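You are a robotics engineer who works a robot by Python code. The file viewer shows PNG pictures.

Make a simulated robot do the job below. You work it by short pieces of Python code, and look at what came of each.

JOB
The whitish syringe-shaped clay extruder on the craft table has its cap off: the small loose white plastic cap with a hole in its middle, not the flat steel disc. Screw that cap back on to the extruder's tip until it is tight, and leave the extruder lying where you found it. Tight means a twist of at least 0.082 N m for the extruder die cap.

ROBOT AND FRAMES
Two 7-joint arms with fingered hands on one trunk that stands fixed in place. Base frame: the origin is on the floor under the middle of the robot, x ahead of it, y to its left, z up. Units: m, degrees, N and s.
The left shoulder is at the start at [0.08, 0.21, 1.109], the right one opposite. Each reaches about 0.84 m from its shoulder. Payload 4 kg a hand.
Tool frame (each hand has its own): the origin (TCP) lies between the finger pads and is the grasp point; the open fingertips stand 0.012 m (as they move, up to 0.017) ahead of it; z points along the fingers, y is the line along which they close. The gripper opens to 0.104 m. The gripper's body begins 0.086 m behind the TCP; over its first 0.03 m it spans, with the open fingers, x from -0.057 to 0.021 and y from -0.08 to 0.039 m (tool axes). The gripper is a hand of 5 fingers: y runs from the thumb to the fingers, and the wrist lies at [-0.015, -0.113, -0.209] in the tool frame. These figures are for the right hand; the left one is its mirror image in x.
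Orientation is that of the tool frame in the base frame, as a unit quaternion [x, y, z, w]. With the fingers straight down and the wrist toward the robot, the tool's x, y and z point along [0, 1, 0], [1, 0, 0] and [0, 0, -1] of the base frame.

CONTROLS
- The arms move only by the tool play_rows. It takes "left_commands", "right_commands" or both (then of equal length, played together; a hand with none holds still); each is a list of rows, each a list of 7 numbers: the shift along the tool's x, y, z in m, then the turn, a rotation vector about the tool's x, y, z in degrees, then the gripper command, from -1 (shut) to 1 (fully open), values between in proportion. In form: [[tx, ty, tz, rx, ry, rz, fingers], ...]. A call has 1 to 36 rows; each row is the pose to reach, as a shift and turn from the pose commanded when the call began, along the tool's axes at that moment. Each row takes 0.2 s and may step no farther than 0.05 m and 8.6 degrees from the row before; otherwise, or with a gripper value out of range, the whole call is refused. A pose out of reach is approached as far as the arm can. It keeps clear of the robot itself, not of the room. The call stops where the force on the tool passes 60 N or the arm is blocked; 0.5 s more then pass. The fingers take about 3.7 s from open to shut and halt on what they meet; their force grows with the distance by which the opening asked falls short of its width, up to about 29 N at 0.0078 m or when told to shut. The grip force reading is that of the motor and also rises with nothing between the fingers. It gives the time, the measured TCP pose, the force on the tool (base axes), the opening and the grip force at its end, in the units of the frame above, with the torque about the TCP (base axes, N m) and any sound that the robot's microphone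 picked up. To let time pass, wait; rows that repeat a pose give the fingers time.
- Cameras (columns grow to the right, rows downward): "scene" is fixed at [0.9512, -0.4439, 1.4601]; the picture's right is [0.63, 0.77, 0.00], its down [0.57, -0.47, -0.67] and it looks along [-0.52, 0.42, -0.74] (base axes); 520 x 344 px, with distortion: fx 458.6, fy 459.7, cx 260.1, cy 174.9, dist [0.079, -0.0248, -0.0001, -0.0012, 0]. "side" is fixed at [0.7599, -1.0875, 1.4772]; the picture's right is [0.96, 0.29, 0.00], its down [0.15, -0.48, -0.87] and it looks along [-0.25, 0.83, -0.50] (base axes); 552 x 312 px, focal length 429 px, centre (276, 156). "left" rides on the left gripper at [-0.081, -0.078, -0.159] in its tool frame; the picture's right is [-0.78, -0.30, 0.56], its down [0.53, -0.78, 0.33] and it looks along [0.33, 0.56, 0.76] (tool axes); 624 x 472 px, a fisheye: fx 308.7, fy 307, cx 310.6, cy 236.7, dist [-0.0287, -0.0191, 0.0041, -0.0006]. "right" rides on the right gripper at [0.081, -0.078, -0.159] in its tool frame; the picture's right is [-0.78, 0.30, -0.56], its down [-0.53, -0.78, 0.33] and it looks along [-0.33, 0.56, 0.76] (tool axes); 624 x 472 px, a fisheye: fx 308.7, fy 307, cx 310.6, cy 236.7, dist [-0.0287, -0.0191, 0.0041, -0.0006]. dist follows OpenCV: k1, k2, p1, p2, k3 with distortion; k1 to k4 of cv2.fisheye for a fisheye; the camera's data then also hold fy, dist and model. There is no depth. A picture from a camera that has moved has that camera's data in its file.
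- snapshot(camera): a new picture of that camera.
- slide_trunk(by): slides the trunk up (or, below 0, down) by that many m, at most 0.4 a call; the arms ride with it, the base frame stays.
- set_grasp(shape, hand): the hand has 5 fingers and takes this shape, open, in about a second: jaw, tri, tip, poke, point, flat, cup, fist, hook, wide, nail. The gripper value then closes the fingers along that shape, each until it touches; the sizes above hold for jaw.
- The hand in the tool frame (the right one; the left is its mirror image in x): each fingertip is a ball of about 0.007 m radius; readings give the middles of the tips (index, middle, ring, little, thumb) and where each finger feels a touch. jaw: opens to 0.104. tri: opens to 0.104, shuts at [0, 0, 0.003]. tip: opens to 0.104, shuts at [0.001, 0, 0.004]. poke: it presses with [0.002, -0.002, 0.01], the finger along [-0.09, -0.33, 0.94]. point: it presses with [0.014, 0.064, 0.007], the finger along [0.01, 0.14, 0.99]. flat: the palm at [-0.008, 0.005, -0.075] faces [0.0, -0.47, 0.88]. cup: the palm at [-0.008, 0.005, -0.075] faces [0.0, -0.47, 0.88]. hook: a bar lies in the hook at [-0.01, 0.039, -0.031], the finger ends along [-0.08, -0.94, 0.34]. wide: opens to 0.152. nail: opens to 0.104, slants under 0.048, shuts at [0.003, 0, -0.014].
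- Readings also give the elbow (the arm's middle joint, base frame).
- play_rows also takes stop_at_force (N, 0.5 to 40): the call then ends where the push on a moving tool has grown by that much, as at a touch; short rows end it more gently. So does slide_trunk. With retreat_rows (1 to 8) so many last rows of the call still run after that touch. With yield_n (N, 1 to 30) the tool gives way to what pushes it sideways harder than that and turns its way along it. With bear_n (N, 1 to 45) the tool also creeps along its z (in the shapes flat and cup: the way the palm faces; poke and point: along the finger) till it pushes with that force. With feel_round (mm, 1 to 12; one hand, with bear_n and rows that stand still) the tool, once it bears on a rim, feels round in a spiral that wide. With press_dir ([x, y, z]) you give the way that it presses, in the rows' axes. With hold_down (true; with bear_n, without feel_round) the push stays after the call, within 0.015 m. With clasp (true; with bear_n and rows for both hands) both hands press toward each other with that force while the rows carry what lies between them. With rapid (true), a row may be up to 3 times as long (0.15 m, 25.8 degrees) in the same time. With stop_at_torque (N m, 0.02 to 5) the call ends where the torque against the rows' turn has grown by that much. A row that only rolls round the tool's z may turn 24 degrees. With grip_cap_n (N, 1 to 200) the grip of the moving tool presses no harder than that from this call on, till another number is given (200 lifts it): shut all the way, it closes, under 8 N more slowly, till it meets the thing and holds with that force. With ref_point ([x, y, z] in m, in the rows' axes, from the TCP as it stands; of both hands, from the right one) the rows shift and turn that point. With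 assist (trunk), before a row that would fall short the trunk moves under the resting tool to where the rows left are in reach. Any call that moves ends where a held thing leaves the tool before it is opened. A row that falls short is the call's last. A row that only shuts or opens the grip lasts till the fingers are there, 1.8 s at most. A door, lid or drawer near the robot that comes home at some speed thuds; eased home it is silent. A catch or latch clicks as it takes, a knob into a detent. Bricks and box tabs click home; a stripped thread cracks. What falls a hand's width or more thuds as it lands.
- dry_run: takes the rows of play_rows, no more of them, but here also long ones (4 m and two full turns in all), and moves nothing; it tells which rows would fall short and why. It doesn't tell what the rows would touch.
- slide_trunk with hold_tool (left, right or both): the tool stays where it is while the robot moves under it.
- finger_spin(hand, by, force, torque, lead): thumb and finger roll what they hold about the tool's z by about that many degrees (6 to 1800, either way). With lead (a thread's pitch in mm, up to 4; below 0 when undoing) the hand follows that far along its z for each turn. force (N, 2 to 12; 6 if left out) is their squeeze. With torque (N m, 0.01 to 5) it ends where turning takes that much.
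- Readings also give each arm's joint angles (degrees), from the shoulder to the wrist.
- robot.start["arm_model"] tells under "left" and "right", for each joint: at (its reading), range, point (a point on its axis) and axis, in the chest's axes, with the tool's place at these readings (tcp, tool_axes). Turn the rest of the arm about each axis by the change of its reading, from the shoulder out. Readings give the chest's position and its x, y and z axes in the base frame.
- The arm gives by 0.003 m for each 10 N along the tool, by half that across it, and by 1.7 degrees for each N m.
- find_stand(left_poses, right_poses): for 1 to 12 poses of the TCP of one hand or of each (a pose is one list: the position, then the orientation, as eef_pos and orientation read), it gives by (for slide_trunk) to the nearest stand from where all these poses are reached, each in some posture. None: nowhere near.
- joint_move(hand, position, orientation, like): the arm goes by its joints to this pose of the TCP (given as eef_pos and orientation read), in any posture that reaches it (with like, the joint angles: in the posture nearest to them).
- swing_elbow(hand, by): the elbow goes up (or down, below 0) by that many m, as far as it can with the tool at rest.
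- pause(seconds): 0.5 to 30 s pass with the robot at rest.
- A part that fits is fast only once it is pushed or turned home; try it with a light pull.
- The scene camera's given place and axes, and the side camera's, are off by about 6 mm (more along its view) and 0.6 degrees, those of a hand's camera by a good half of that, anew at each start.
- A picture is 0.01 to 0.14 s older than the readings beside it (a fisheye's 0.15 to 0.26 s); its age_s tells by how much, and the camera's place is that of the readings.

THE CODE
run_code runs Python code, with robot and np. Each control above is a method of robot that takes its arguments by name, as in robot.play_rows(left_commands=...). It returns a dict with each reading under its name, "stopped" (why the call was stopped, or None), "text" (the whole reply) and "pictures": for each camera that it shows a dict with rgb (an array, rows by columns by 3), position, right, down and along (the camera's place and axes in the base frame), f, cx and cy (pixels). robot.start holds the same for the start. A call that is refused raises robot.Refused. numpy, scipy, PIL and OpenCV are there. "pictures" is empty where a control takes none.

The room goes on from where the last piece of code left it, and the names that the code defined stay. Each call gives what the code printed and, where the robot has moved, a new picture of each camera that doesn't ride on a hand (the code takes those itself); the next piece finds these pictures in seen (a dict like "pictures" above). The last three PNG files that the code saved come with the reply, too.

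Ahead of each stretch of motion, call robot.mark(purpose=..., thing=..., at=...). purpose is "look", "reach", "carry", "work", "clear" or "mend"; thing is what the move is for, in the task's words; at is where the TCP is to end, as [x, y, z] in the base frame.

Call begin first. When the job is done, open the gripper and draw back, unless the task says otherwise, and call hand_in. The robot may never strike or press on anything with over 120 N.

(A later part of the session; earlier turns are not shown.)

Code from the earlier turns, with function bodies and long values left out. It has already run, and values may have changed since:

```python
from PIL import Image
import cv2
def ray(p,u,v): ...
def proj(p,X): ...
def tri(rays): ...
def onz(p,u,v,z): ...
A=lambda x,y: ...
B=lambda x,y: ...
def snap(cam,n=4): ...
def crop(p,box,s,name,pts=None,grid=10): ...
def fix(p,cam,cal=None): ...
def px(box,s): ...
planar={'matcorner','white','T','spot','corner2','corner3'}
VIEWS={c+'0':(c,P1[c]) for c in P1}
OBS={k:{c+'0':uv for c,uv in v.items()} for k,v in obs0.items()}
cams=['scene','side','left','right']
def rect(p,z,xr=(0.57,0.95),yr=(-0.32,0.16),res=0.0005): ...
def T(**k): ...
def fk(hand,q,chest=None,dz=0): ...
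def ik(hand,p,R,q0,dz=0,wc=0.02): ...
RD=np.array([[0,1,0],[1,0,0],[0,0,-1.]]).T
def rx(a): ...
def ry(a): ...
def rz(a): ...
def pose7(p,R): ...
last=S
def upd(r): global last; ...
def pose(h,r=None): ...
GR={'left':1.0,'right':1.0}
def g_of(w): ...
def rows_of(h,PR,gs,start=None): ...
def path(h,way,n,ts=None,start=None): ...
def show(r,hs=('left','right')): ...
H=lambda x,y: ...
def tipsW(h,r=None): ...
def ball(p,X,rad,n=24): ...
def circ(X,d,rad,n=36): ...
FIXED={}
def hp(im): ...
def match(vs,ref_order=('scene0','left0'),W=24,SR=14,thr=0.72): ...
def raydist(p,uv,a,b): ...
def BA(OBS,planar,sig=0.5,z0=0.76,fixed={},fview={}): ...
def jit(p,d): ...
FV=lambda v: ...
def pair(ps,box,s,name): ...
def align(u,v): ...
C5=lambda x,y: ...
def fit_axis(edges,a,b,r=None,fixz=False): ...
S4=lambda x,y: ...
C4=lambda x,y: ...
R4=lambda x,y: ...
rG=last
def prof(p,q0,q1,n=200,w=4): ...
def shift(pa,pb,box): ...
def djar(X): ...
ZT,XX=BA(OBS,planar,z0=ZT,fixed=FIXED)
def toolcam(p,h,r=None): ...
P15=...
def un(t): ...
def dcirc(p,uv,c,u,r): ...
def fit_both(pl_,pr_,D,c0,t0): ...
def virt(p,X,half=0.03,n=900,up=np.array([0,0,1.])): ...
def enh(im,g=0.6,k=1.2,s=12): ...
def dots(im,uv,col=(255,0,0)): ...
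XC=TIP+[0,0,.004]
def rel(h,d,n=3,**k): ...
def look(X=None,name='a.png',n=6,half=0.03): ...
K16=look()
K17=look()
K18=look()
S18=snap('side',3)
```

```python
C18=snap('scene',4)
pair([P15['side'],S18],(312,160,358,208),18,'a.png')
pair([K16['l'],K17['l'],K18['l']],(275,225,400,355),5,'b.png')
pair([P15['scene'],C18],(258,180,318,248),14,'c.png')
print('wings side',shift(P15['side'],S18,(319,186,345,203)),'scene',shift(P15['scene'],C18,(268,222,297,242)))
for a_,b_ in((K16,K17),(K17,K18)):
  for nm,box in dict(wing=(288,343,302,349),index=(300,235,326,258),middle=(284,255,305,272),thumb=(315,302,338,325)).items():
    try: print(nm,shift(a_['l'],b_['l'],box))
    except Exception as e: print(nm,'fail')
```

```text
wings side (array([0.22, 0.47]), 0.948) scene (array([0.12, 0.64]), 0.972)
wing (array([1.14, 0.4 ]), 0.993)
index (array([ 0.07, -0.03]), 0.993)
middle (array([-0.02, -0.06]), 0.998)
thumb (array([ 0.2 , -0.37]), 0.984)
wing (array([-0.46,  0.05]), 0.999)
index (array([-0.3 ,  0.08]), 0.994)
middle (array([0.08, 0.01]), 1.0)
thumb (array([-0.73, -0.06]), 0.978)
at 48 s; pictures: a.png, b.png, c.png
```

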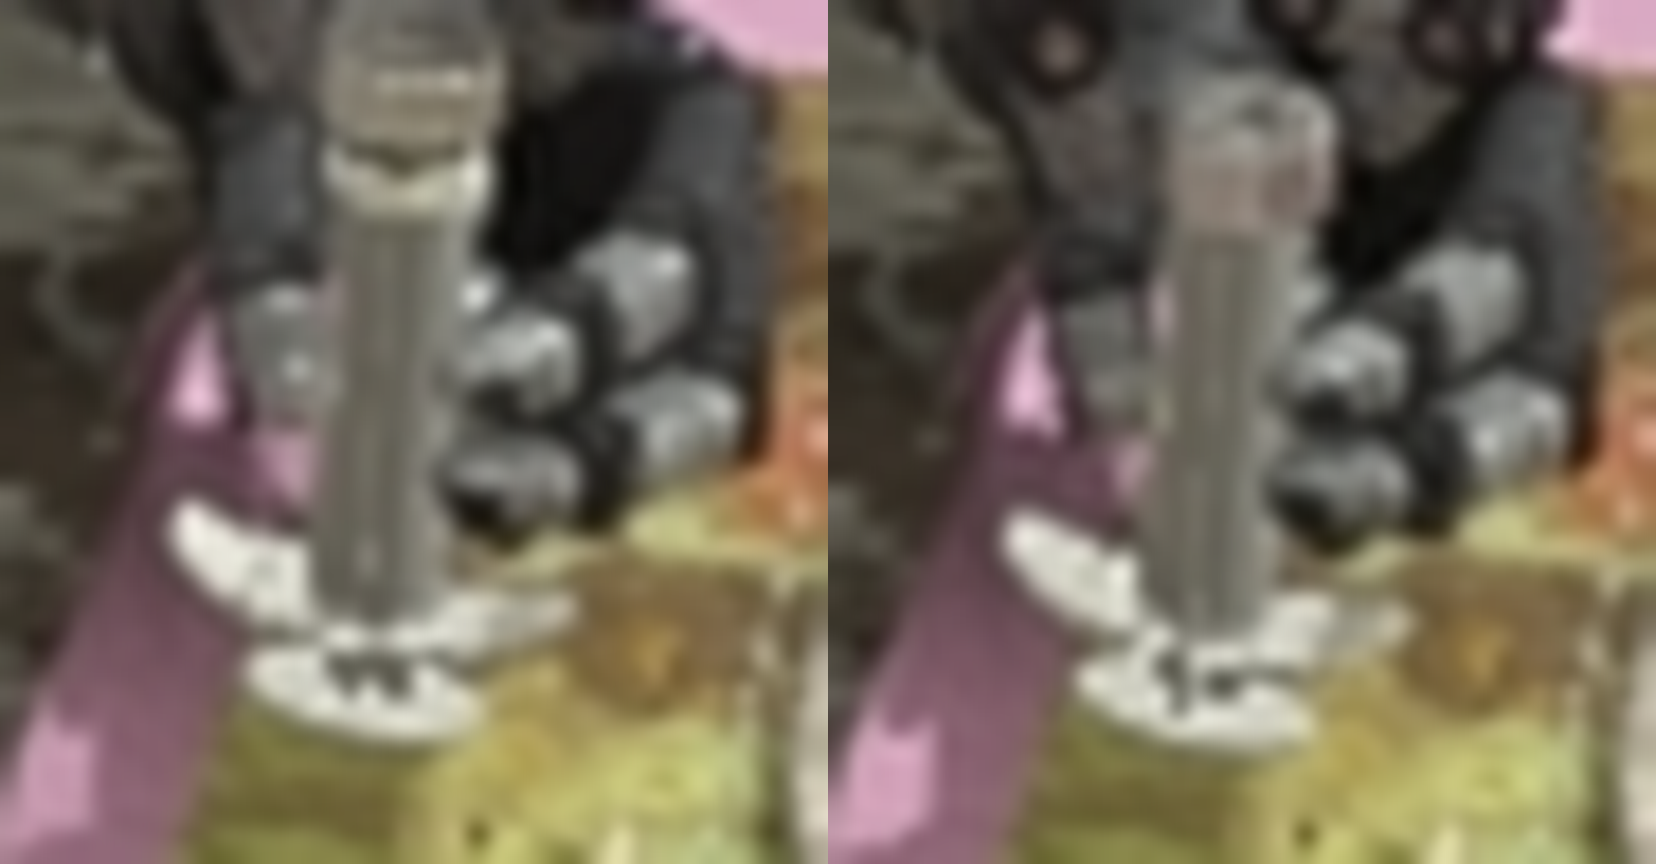

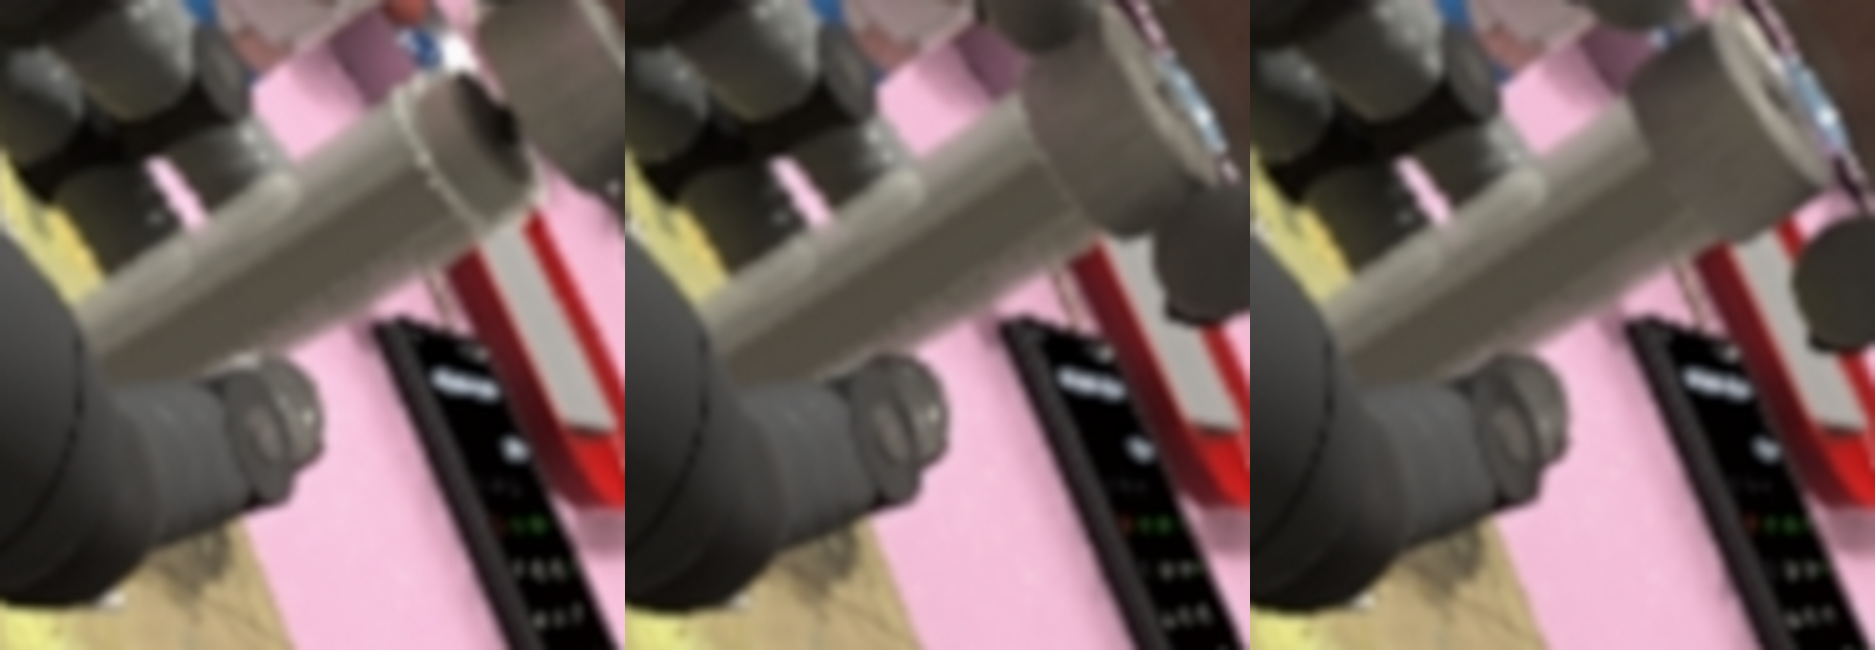

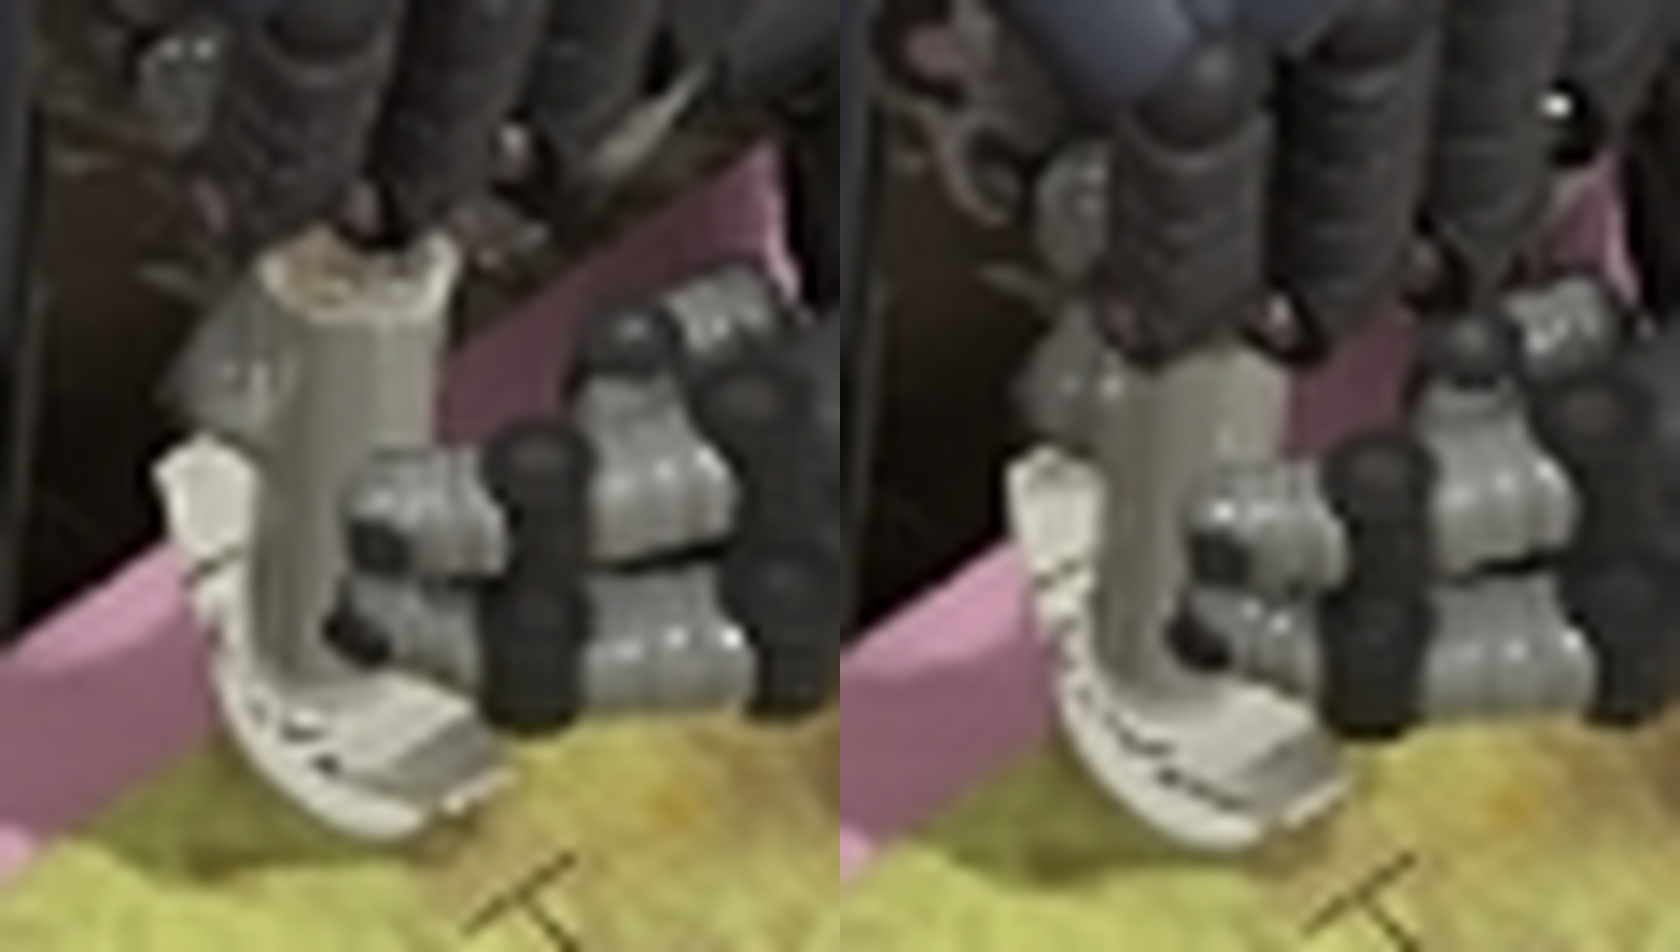

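```python
upd(robot.finger_spin(hand='right',by=400,force=7,torque=0.06,lead=3));show(last);print(last['text'][-300:])
K19=look()
S19=snap('side',3);pair([S18,S19],(312,150,358,208),16,'b.png')
pair([K18['l'],K19['l']],(275,215,410,355),6,'c.png')
```

```text
t 58.7 stopped the twist at the wrist rose to the torque asked for
left [0.626, -0.1352, 0.851] [0.523, 0.48, -0.519, 0.476] F [0.1, 0.6, 0.1] T [0.02, 0.01, 0.0] w 0.0092 gf 11.6 q [-27.8, 39.1, 28.1, 45.4, 79.4, -50.4, -11.4]
   tips [[-0.0077, 0.007, 0.001], [0.0099, 0.0063, 0.0008], [0.0254, -0.0027, -0.0657], [0.0374, -0.0057, -0.0711], [-0.001, -0.0019, -0.0012]]
right [0.6239, -0.1323, 0.8968] [0.572, 0.82, 0.0, -0.009] F [-0.4, 0.3, 0.8] T [0.02, 0.02, -0.02] w 0.0291 gf 0.0 q [27.4, 64.9, -54.1, 77.3, 46.7, -79.3, 12.5]
   tips [[0.0004, 0.0225, 0.0038], [-0.0081, -0.003, -0.0477], [-0.0249, -0.0059, -0.0557], [-0.0363, -0.0074, -0.0614], [-0.0006, -0.0229, 0.0027]]
{'left_mean force': [-0.1, 0.0, -0.12], 'right_mean force': [-0.02, 0.09, 0.13], 'fingers rolled': 171.0, 'strokes': 4}
5]
right_elbow: [0.3089, -0.346, 0.9709]
trunk travel left (down, up): [-0.484, 0.356]
chest position: [0.0027, -0.0006, 1.1097]
chest axes: [[1.0, 0.0, -0.0032], [0.0, 1.0, 0.0008], [0.0032, -0.0008, 1.0]]
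fingers rolled: 171.0
strokes: 4
stopped: the twist at the wrist rose to the torque asked for
at 59 s; pictures: scene, side, a.png, b.png, c.png
```

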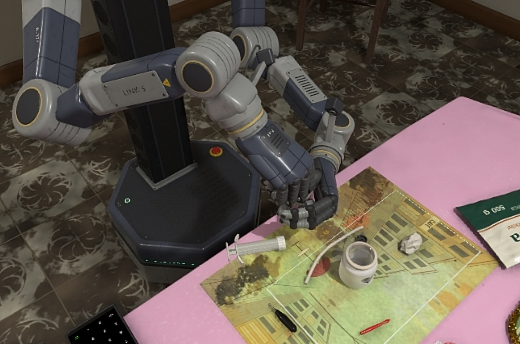

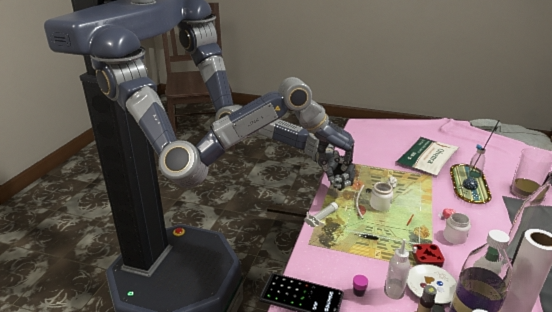

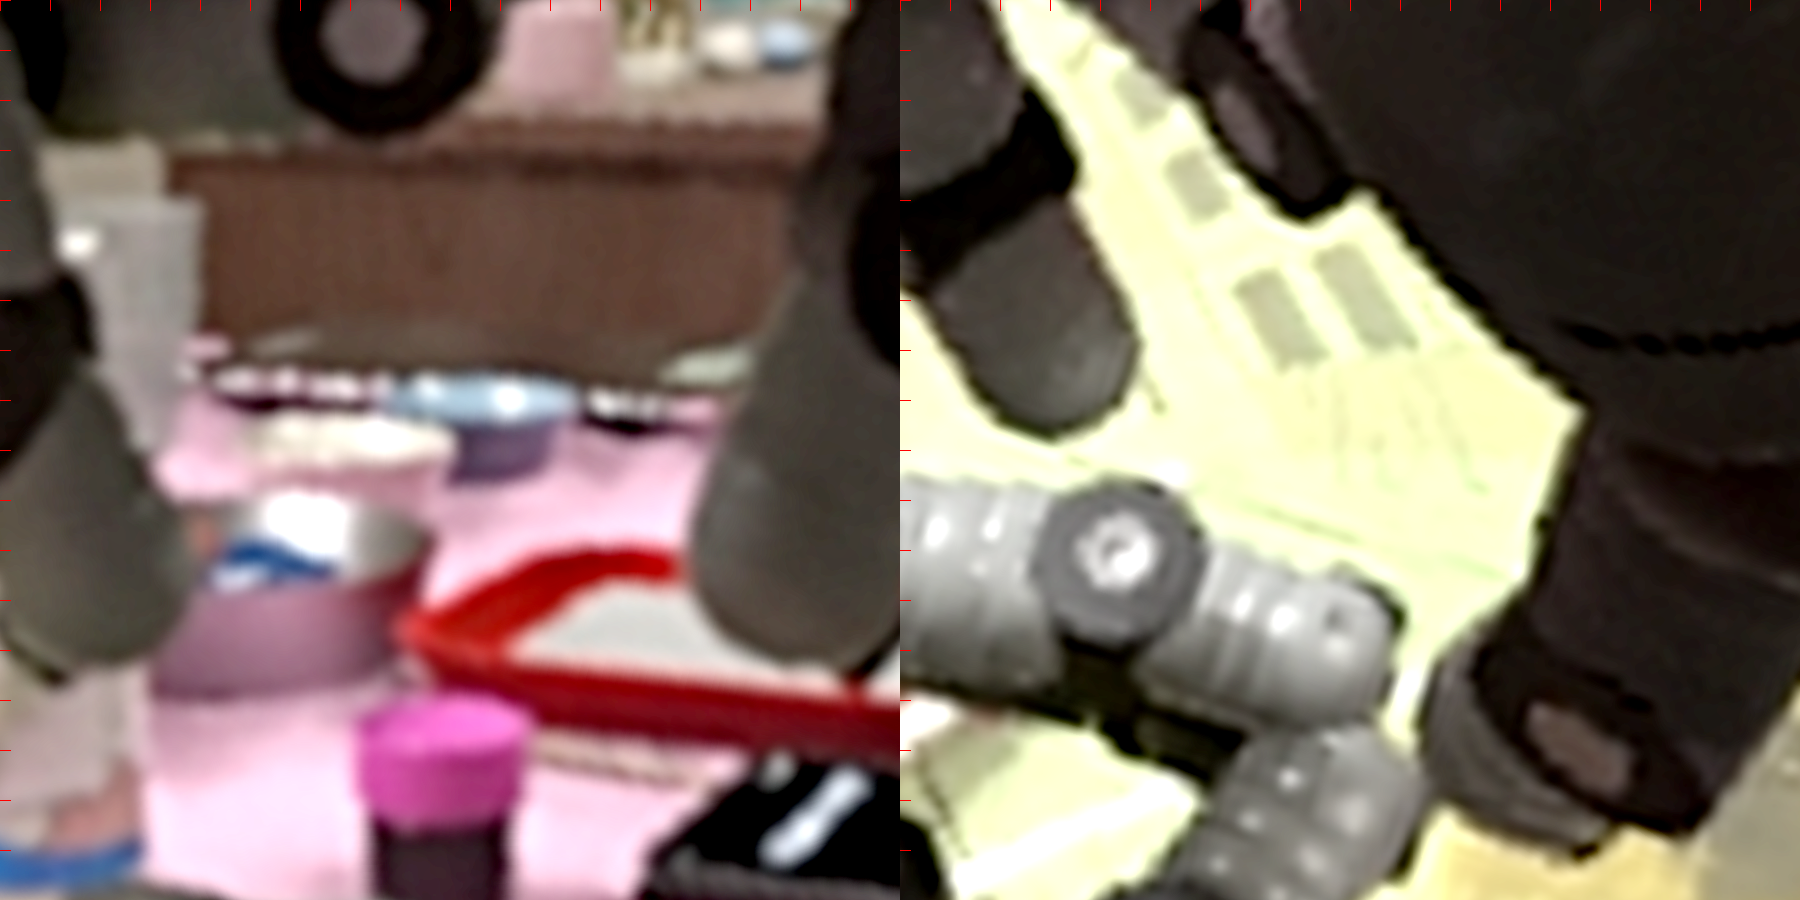

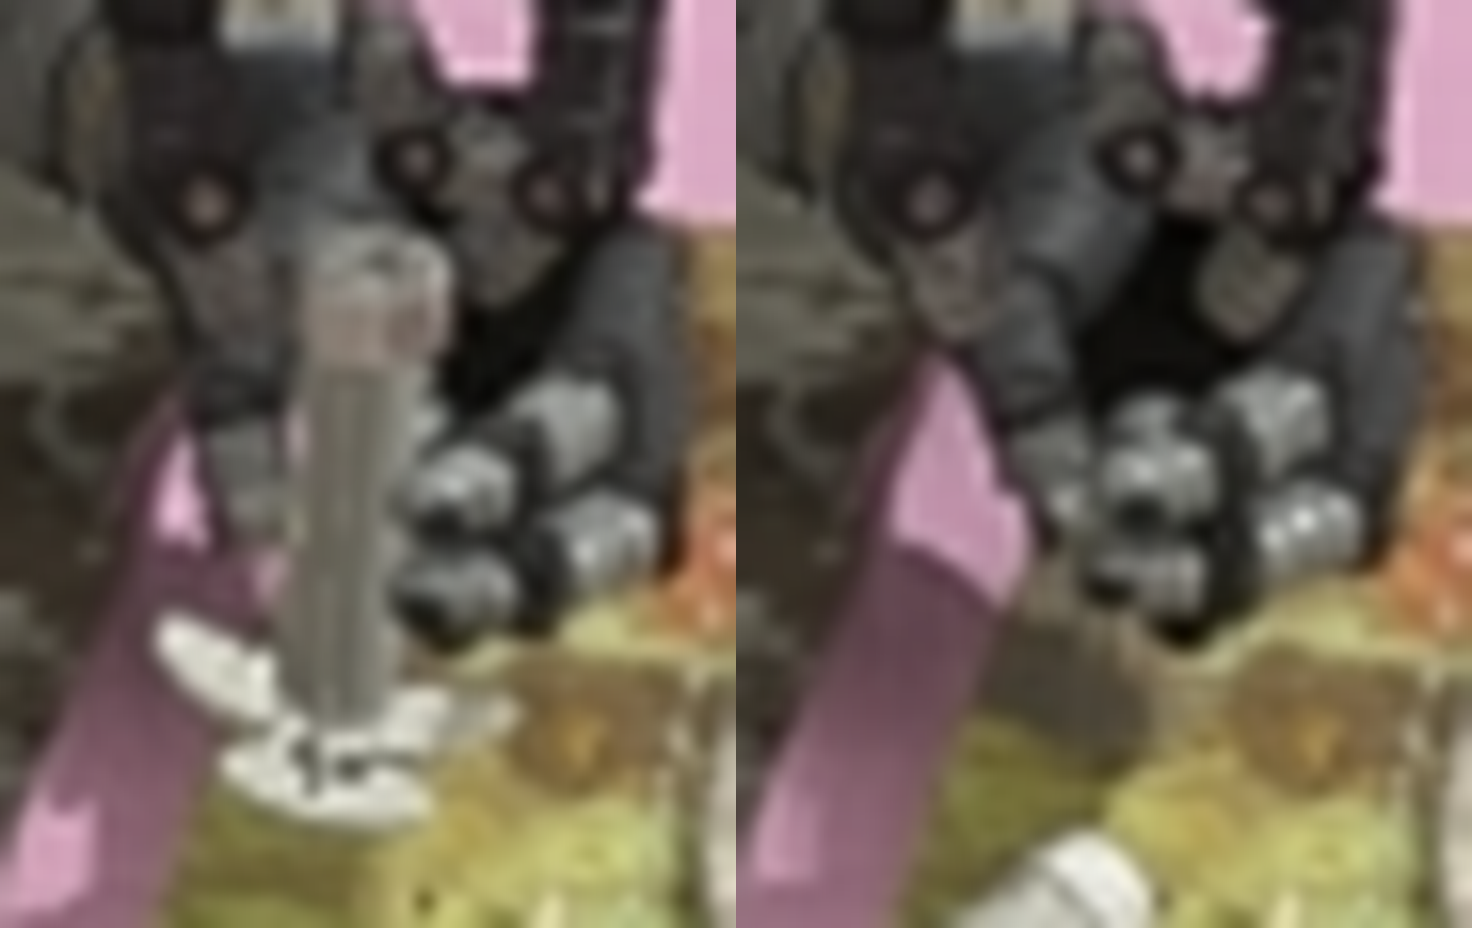

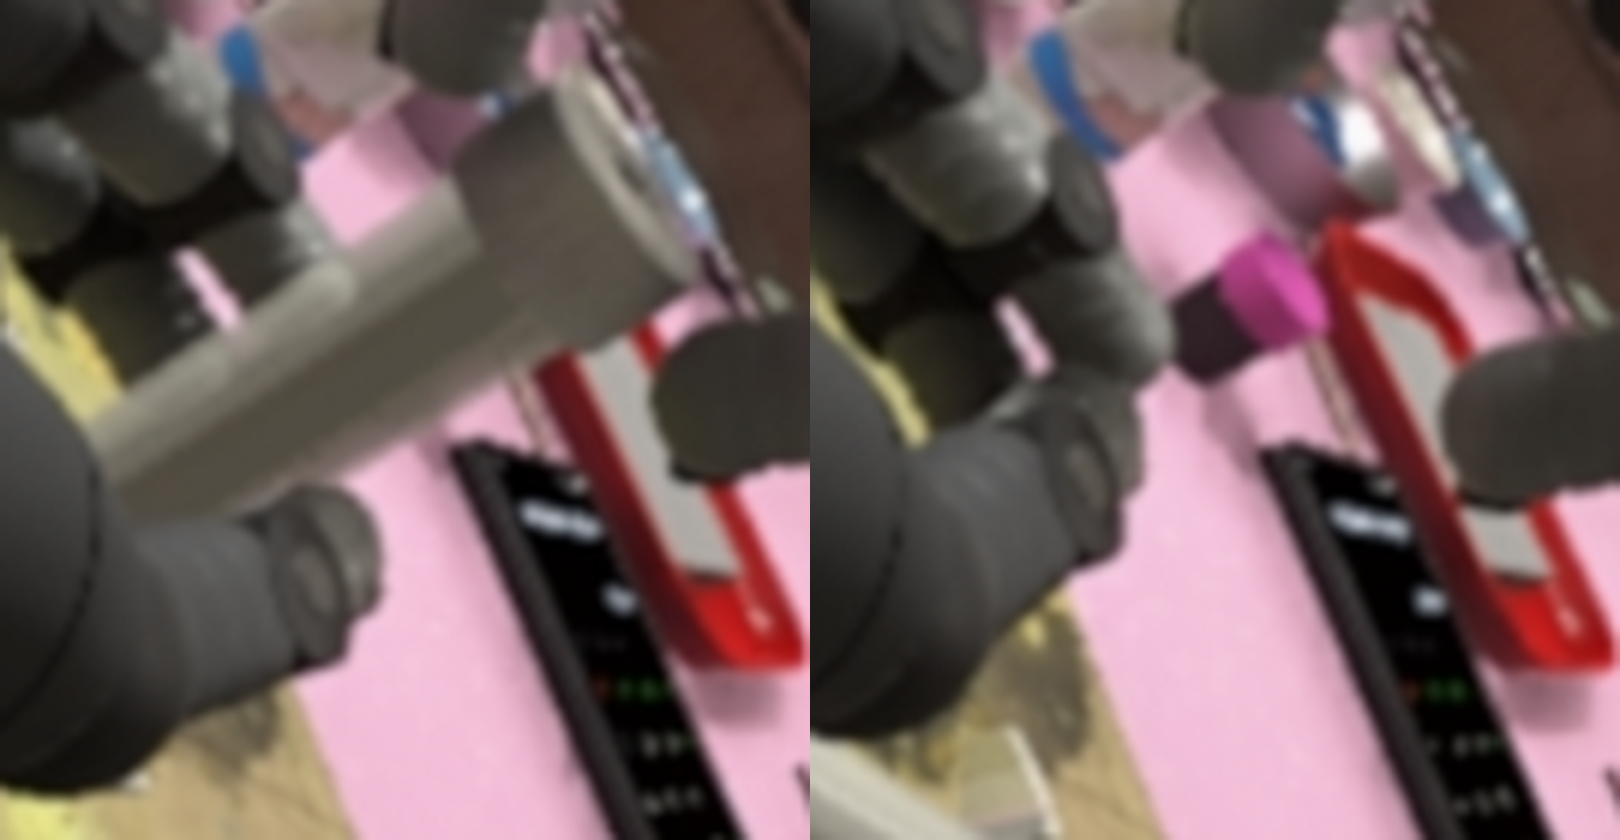

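```python
print(last['text'])
r19=last
P19={c:snap(c,5) for c in cams}
crop(P19['scene'],(205,205,315,295),10,'a.png')
crop(P19['side'],(285,180,365,250),13,'b.png')
crop(P19['right'],(0,0,624,472),2,'c.png',grid=50)
```

```text
t: 58.7
left_eef_pos: [0.626, -0.1352, 0.851]
left_orientation: [0.523, 0.48, -0.519, 0.476]
left_ft_force: [0.1, 0.6, 0.1]
left_mean force: [-0.1, 0.0, -0.12]
left_torque: [0.02, 0.01, 0.0]
left_gripper_width: 0.0092
left_grasp_force: 11.6
left_shape: tri
left_fingertips: [[-0.0077, 0.007, 0.001], [0.0099, 0.0063, 0.0008], [0.0254, -0.0027, -0.0657], [0.0374, -0.0057, -0.0711], [-0.001, -0.0019, -0.0012]]
left_joint angles: [-27.8, 39.1, 28.1, 45.4, 79.4, -50.4, -11.4]
left_elbow: [0.2294, 0.1182, 0.8635]
right_eef_pos: [0.6239, -0.1323, 0.8968]
right_orientation: [0.572, 0.82, 0.0, -0.009]
right_ft_force: [-0.4, 0.3, 0.8]
right_mean force: [-0.02, 0.09, 0.13]
right_torque: [0.02, 0.02, -0.02]
right_gripper_width: 0.0291
right_grasp_force: 0.0
right_shape: tip
right_fingertips: [[0.0004, 0.0225, 0.0038], [-0.0081, -0.003, -0.0477], [-0.0249, -0.0059, -0.0557], [-0.0363, -0.0074, -0.0614], [-0.0006, -0.0229, 0.0027]]
right_joint angles: [27.4, 64.9, -54.1, 77.3, 46.7, -79.3, 12.5]
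right_elbow: [0.3089, -0.346, 0.9709]
trunk travel left (down, up): [-0.484, 0.356]
chest position: [0.0027, -0.0006, 1.1097]
chest axes: [[1.0, 0.0, -0.0032], [0.0, 1.0, 0.0008], [0.0032, -0.0008, 1.0]]
fingers rolled: 171.0
strokes: 4
stopped: the twist at the wrist rose to the torque asked for
at 59 s; pictures: a.png, b.png, c.png
```

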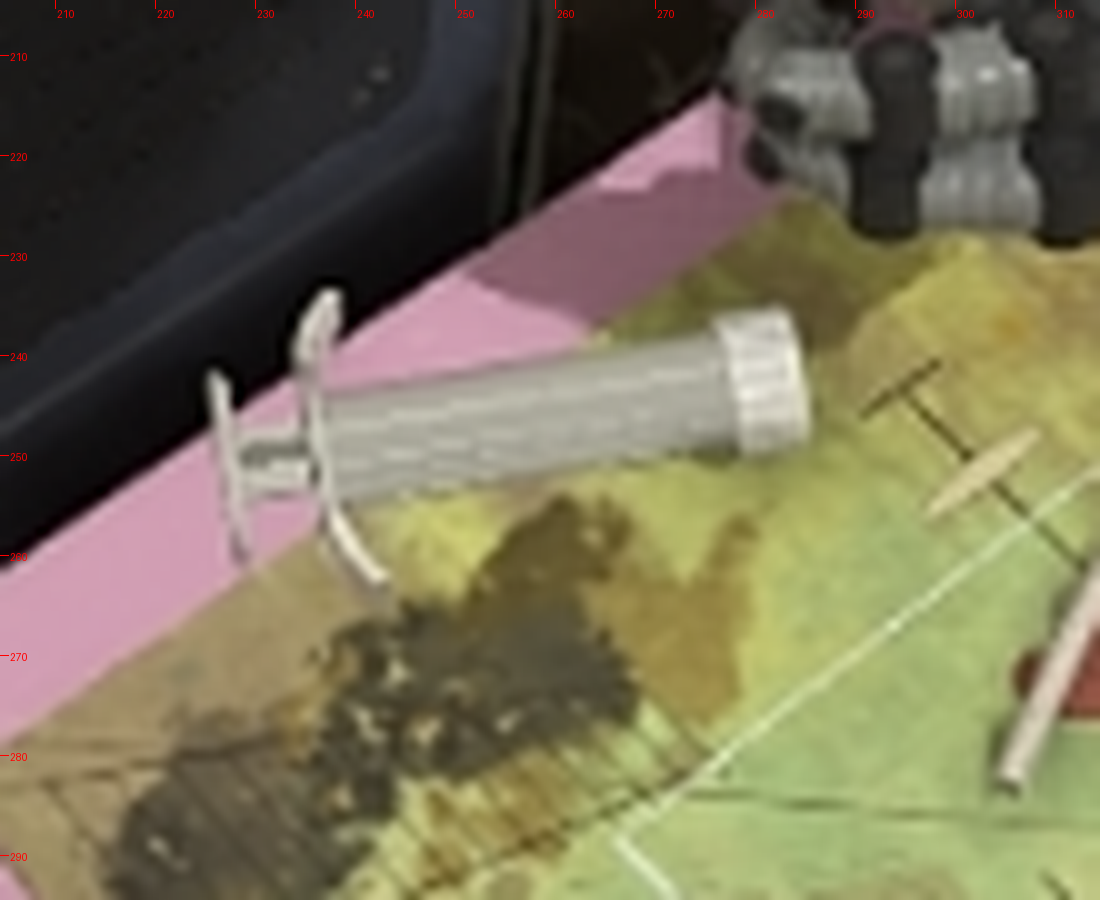

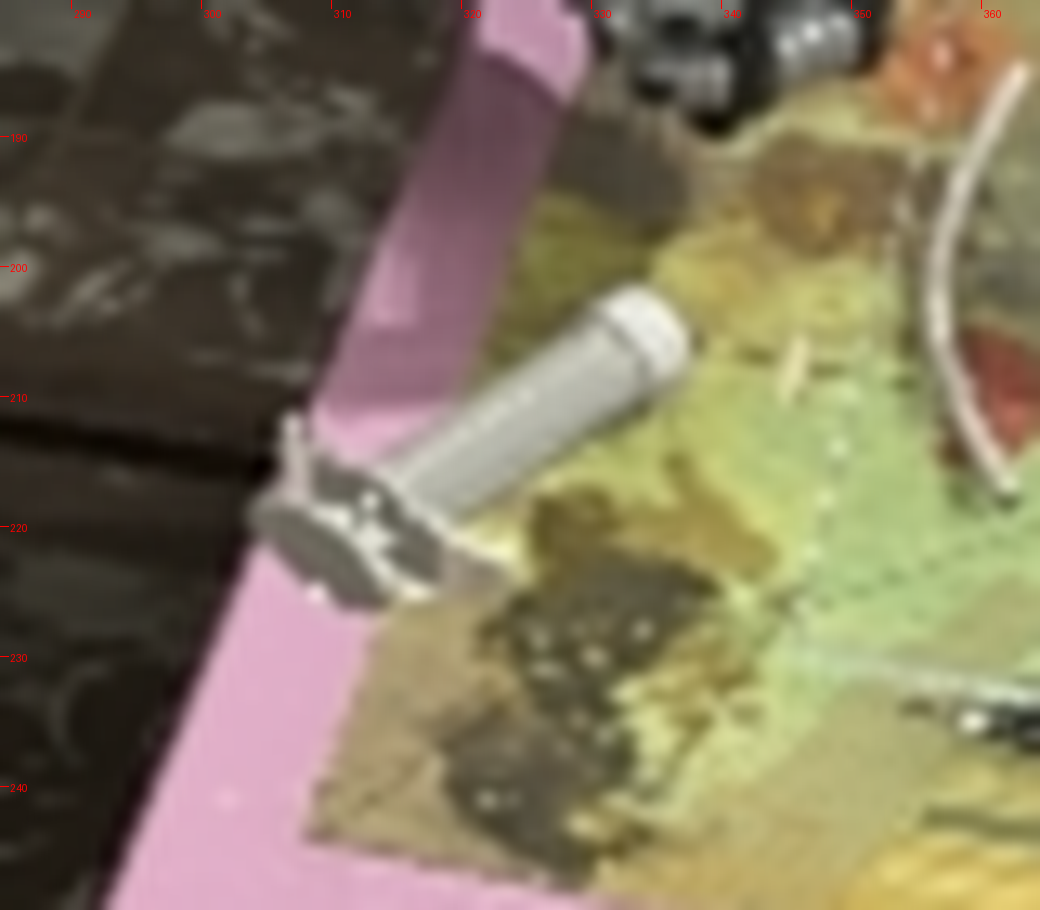

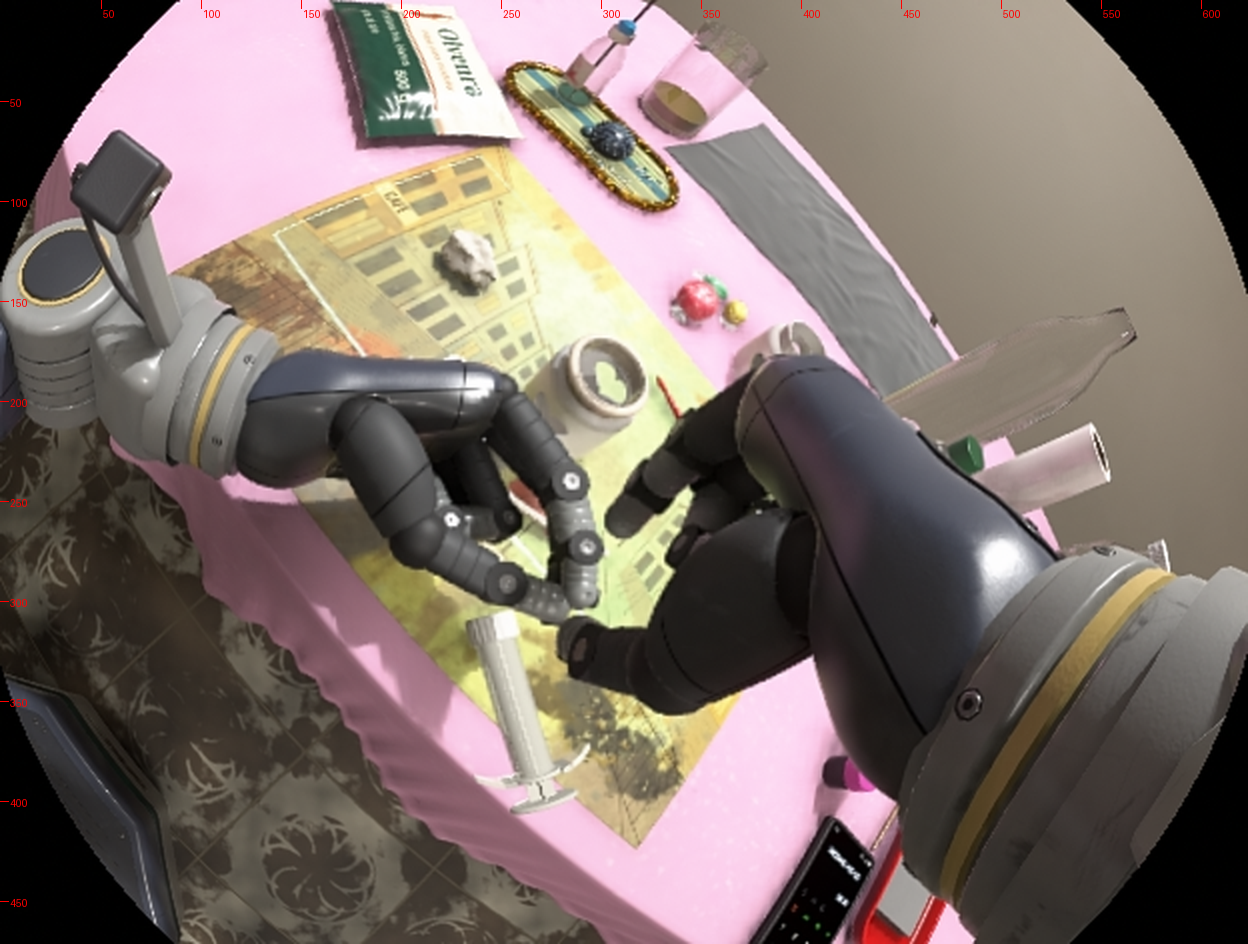

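```python
VIEWS['right19']=('right',P19['right'])
OBS['matcorner']['right19']=H(636,849)
match(['right19'],thr=0.7)
ZT,XX=BA(OBS,planar,z0=ZT,fixed=FIXED)
crop(P19['right'],(215,295,315,420),9,'a.png')
crop(P19['left'],(0,0,624,472),2,'b.png',grid=50)
```

```text
{'right19': 12}
scene [-3.0864 10.776  -2.7284] [-0.1525  0.0196  0.2929]
side [ 2.0763 -0.8355  2.329 ] [-0.0623 -0.2501 -0.1682]
left [-2.2501  3.4771 -3.8067] [-0.2708 -0.2441  0.0036]
right [ 0.3262  2.5343 -5.0336] [-0.1524  0.0165  0.0996]
 jit left0 [ 0.98 -0.61 -1.41] [-0.03 -0.01  0.06]
 jit right0 [-0.82 -1.68 -0.11] [-0.    0.02 -0.05]
 jit left1 [-0.19 -1.1  -0.58] [-0.07  0.03 -0.02]
 jit left2 [ 1.22 -1.06  1.2 ] [ 0.03 -0.03 -0.01]
 jit left5 [-1.09  1.73 -0.48] [ 0.04  0.03 -0.02]
 jit right5 [-0.24  0.04  0.15] [ 0.   -0.    0.04]
 jit left6 [0.03 0.92 1.2 ] [ 0.02  0.01 -0.01]
 jit left12 [0.7  0.92 0.18] [0.06 0.02 0.03]
 jit right12 [0.17 1.28 0.06] [ 0.01 -0.    0.01]
 jit right19 [-0.9  -0.16 -0.01] [-0.01 -0.   -0.04]
z 0.7620262748169141 0.0007105120527853052 rms 0.5317078056369253
at 59 s; pictures: a.png, b.png
```

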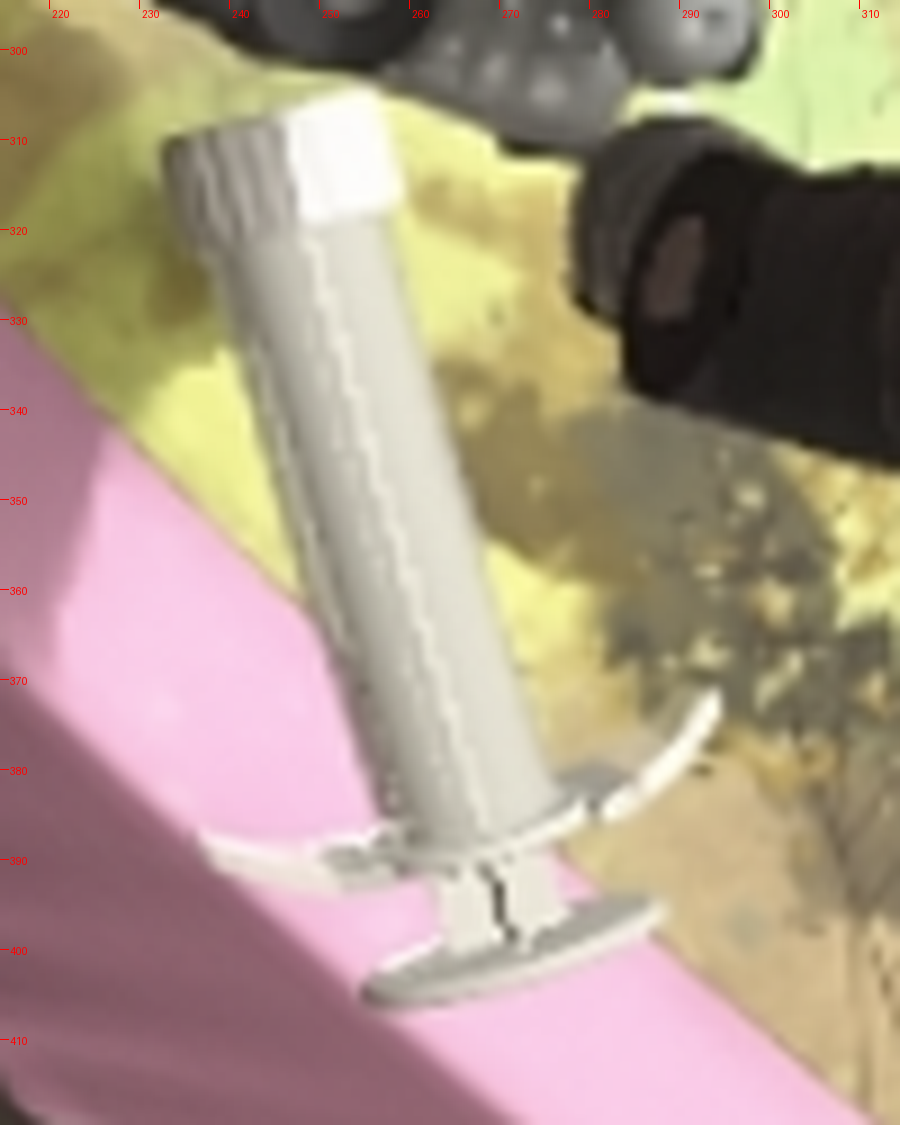

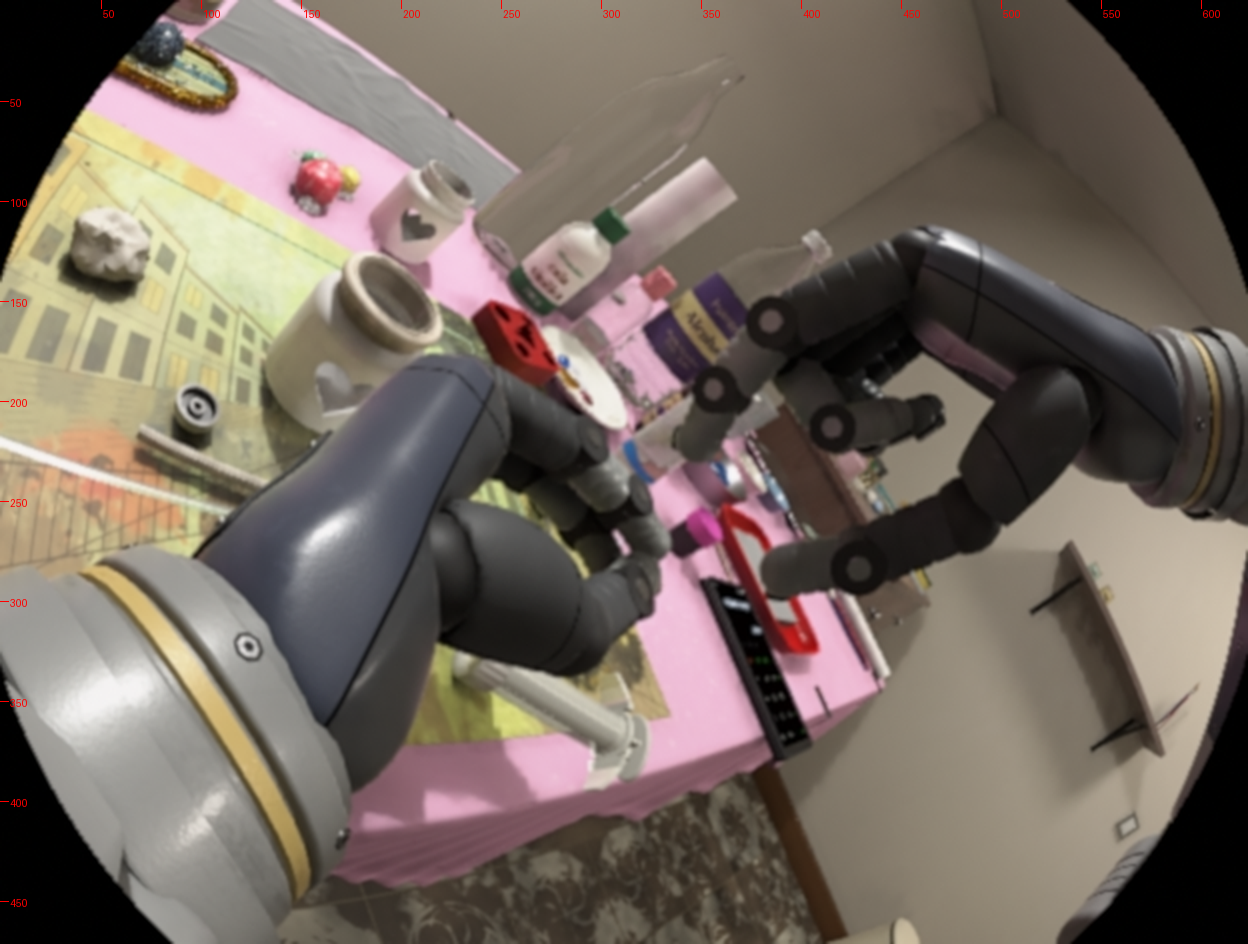

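```python
F={c:FV(c+'0') for c in cams};F['r']=FV('right19');F['l']=fix(P19['left'],'left')
A19=px((215,295),9);C19=px((205,205),10);D19=px((285,180),13)
capf=T(r=A19(268,114),scene=C19(797,372));print('cap front',capf)
pad=T(r=A19(515,950),scene=C19(228,468),side=D19(322,552));print('pad',pad)
print('wing far',T(r=A19(712,692),scene=C19(385,583),side=D19(515,545)))
print('wing near',T(r=A19(200,835),scene=C19(330,290),side=D19(293,415)))
print('pad ends',T(r=A19(362,995),scene=C19(213,370))[0],T(r=A19(668,908),scene=C19(245,567))[0])
E=[(F['r'],A19(*q),1,.0003) for q in [(222,300),(262,440),(300,570),(345,710),(375,805),(392,240),(425,360),(470,500),(505,620),(552,780)]]+[(F['scene'],C19(*q),1,.0005) for q in [(350,393),(480,374),(700,337),(360,505),(500,482),(700,450)]]+[(F['side'],D19(*q),1,.0008) for q in [(400,453),(570,333),(480,505),(630,405)]]
res=fit_axis(E,capf[0],pad[0]);print(res)
a19,b19=res[:2];print(np.linalg.norm(a19-b19),np.degrees(np.arctan2(*(a19-b19)[:2])))
print('edge',onz(F['r'],*A19(100,755),ZT),onz(F['r'],*A19(480,1090),ZT),onz(F['scene'],*C19(100,505),ZT))
```

```text
cap front (array([ 0.6321, -0.1332,  0.7738]), [np.float64(0.00016799491247039967), np.float64(0.00016799491247057642)])
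pad (array([ 0.583 , -0.2208,  0.7723]), [np.float64(0.00111217466030311), np.float64(0.0007228222061633226), np.float64(0.0012985202238332953)])
wing far (array([ 0.6211, -0.2161,  0.779 ]), [np.float64(0.0013445625204563762), np.float64(0.0009582974886591231), np.float64(0.0013499464542875248)])
wing near (array([ 0.5675, -0.1839,  0.7754]), [np.float64(0.001554484098504402), np.float64(0.00260819444052392), np.float64(0.002035740890563384)])
pad ends [ 0.5654 -0.2108  0.7714] [ 0.5993 -0.2317  0.7716]
(array([ 0.6322, -0.1332,  0.7727]), array([ 0.5829, -0.2207,  0.7704]), np.float64(0.009999009807404834), array([ 0.5,  0.5,  0.7,  0.2,  0.4,  0.2, -0.1,  1.3,  0.9, -0.2, -0.5,
       -1.4, -1.3, -1. , -0.7, -0.2, -1.5,  0.3, -1.5, -1.3, -0. ,  0.1,
        0. ,  0.2, -0.4]), array([0.2337, 0.4772, 0.2466, 0.516 , 0.0833]))
0.10043644333812067 29.354306390179026
edge [ 0.5678 -0.1721  0.762 ] [ 0.5677 -0.2336  0.762 ] [ 0.5693 -0.2398  0.762 ]
at 59 s; pictures: none, as the robot has not moved
```

```python
a19=np.array([0.6322,-0.1332,0.7742]);b19=np.array([0.5829,-0.2207,0.7728])
xa=(a19-b19)/np.linalg.norm(a19-b19);ya=np.cross([0,0,-1.],xa);ya/=np.linalg.norm(ya);za=np.cross(xa,ya)
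RRB=np.stack([xa,ya,za],1)
pRB=a19-0.027*xa-0.0036*za;print(pRB)
n=16
pl0,Rl0=pose('left')
PL=path('left',[(pl0+[0.008,0.115,-0.005],Rl0)],8);PL+= [PL[-1]]*(n-8)
PRr=[pose('right')]*2+path('right',[(pRB+[0,0,0.035],RRB),(pRB,RRB)],n-2,ts=[0,0.78,1])
GR['left']=g_of(0.042);GR['right']=g_of(0.037)
kw=dict(left_commands=rows_of('left',PL,[GR['left']]*n),right_commands=rows_of('right',PRr,[GR['right']]*n))
print(np.linalg.norm(np.diff(np.array(kw['right_commands'])[:,3:6],axis=0),axis=1).max())
print(np.array([[pl[1],pr[2]] for (pl,_),(pr,_) in zip(PL,PRr)]).T)
print(robot.dry_run(**kw)['text'][:40])
RH=rz(-12)@rx(90)@RD
print(ik('right',np.array([0.632,-0.11,0.866]),RH,np.array([27,40,-20,77,0,-60,0.])))
for yy in (-0.1,-0.14):
    Rl=ry(-7)@rz(-8)@RD
    print(ik('left',np.array([0.632,yy,0.85]),Rl,np.array(rG['left_joint angles'])))
    for ro in (0,30,60): print('  ',ik('right',np.array([0.626,yy-0.05,0.85]),rz(-8)@rx(90)@RD@rz(ro),np.array([27,40,-20,77,0,-60,0.])))
print(ik('left',np.array([0.635,-0.183,0.778]),ry(-7)@RD,np.array(rG['left_joint angles'])))
```

```text
[ 0.6189 -0.1568  0.7774]
8.324300461035715
[[-0.1308 -0.1184 -0.0997 -0.0777 -0.0557 -0.037  -0.0246 -0.0202 -0.0202
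  -0.0202 -0.0202 -0.0202 -0.0202 -0.0202 -0.0202 -0.0202]
 [ 0.8968  0.8968  0.8959  0.8932  0.8885  0.8816  0.8724  0.8611  0.8482
   0.8344  0.8208  0.808   0.7958  0.7859  0.7796  0.7774]]
every row is in reach
left fingertips at
(array([  7.8541,  24.381 ,   5.8645,  66.4759,  87.0416, -54.2454,
         0.9211]), np.float64(5.92815303540973e-05), np.float64(5.816203925519596e-05))
(array([-29.6991,  53.984 ,  -8.7093,  57.9262, -14.1919, -72.9971,
        28.3986]), np.float64(5.519911171154379e-05), np.float64(1.443671303211252e-05))
   (array([ 11.5687,  28.4851,  11.4187,  58.0715,  86.2795, -66.3351,
        -4.2592]), np.float64(4.9934768545992614e-05), np.float64(5.195716182718338e-05))
   (array([ 17.5311,  30.7871,   0.6941,  65.5752,  68.4627, -70.3542,
        38.4069]), np.float64(1.691257159475959e-05), np.float64(2.4049136218006733e-05))
   (array([ 18.416 ,  39.8465,  -2.2875,  60.866 ,  58.2947, -85.3377,
        69.672 ]), np.float64(6.84171512212062e-05), np.float64(3.397722251887671e-05))
(array([-33.0699,  58.7511, -10.756 ,  49.2373, -15.1081, -70.6873,
        33.7239]), np.float64(3.757166253790508e-05), np.float64(1.7994497179895958e-05))
   (array([ 15.7407,  31.644 ,  13.9131,  53.76  ,  84.4428, -72.0647,
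        -5.5795]), np.float64(4.851460148366378e-05), np.float64(5.058252587900884e-05))
   (array([ 21.1956,  33.5811,   2.9032,  61.4675,  68.7598, -75.0988,
        35.0552]), np.float64(2.3312030383789265e-05), np.float64(2.6907788222710472e-05))
   (array([ 22.4917,  42.536 ,  -1.5011,  56.4814,  58.8765, -88.4483,
        65.6773]), np.float64(7.187820670065947e-05), np.float64(3.567674942601534e-05))
(array([-38.6119,  64.9379, -17.6774,  23.8327, -19.4018, -59.1452,
        56.3778]), np.float64(0.0002774892664518357), np.float64(7.876552887333262e-05))
at 59 s; pictures: scene, side
```

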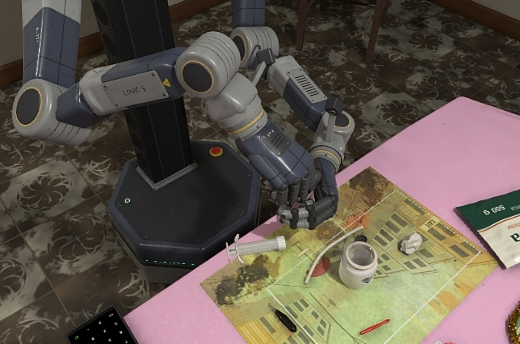

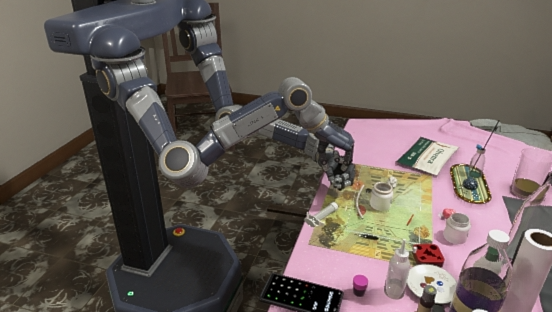

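```python
robot.mark(purpose='mend',thing='clay extruder',at=[float(v) for v in pRB])
upd(robot.play_rows(**kw));show(last)
r20=last
P20={c:snap(c,4) for c in cams}
p=fix(P20['right'],'right');twR=tipsW('right')
M=np.vstack([circ(a19,xa,.0125),circ(a19-.027*xa,xa,.0102)])
crop(p,(225,215,365,360),7,'a.png',pts=np.vstack([proj(p,ball(p,twR[i],.007)) for i in (0,4)]+[proj(p,M)]))
p=fix(P20['left'],'left');u0,v0=proj(p,pRB)[0].astype(int)
crop(p,(u0-60,v0-60,u0+60,v0+60),8,'b.png',pts=np.vstack([proj(p,ball(p,twR[i],.007)) for i in (0,4)]+[proj(p,M)]));print(u0,v0)
crop(P20['side'],(285,170,365,240),13,'c.png')
```

```text
t 62.8 stopped None
left [0.6335, -0.0221, 0.8453] [0.523, 0.48, -0.519, 0.476] F [-0.1, 0.0, 0.5] T [-0.02, 0.0, 0.0] w 0.0409 gf 0.1 q [-14.6, 37.0, 28.4, 47.5, 77.0, -64.5, -9.8]
   tips [[-0.0097, 0.0275, 0.0039], [0.0086, 0.0283, 0.0037], [0.0249, -0.0075, -0.0546], [0.0362, -0.0075, -0.0614], [0.0, -0.0292, 0.0036]]
right [0.62, -0.1575, 0.7771] [0.863, 0.505, 0.004, -0.001] F [-0.2, 0.3, 0.4] T [-0.01, 0.0, 0.03] w 0.0352 gf 0.0 q [21.0, 52.4, -62.3, 73.7, 11.4, -85.2, 66.6]
   tips [[-0.0001, 0.0262, 0.0036], [-0.0082, -0.0047, -0.0468], [-0.0249, -0.0059, -0.0557], [-0.0362, -0.008, -0.0619], [-0.0002, -0.0256, 0.0035]]
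{"left joints allow a turn about the tool's z of": [30.0, -100.0], "right joints allow a turn about the tool's z of": [80.0, -130.0]}
336 339
at 63 s; pictures: scene, side, a.png, b.png, c.png
```

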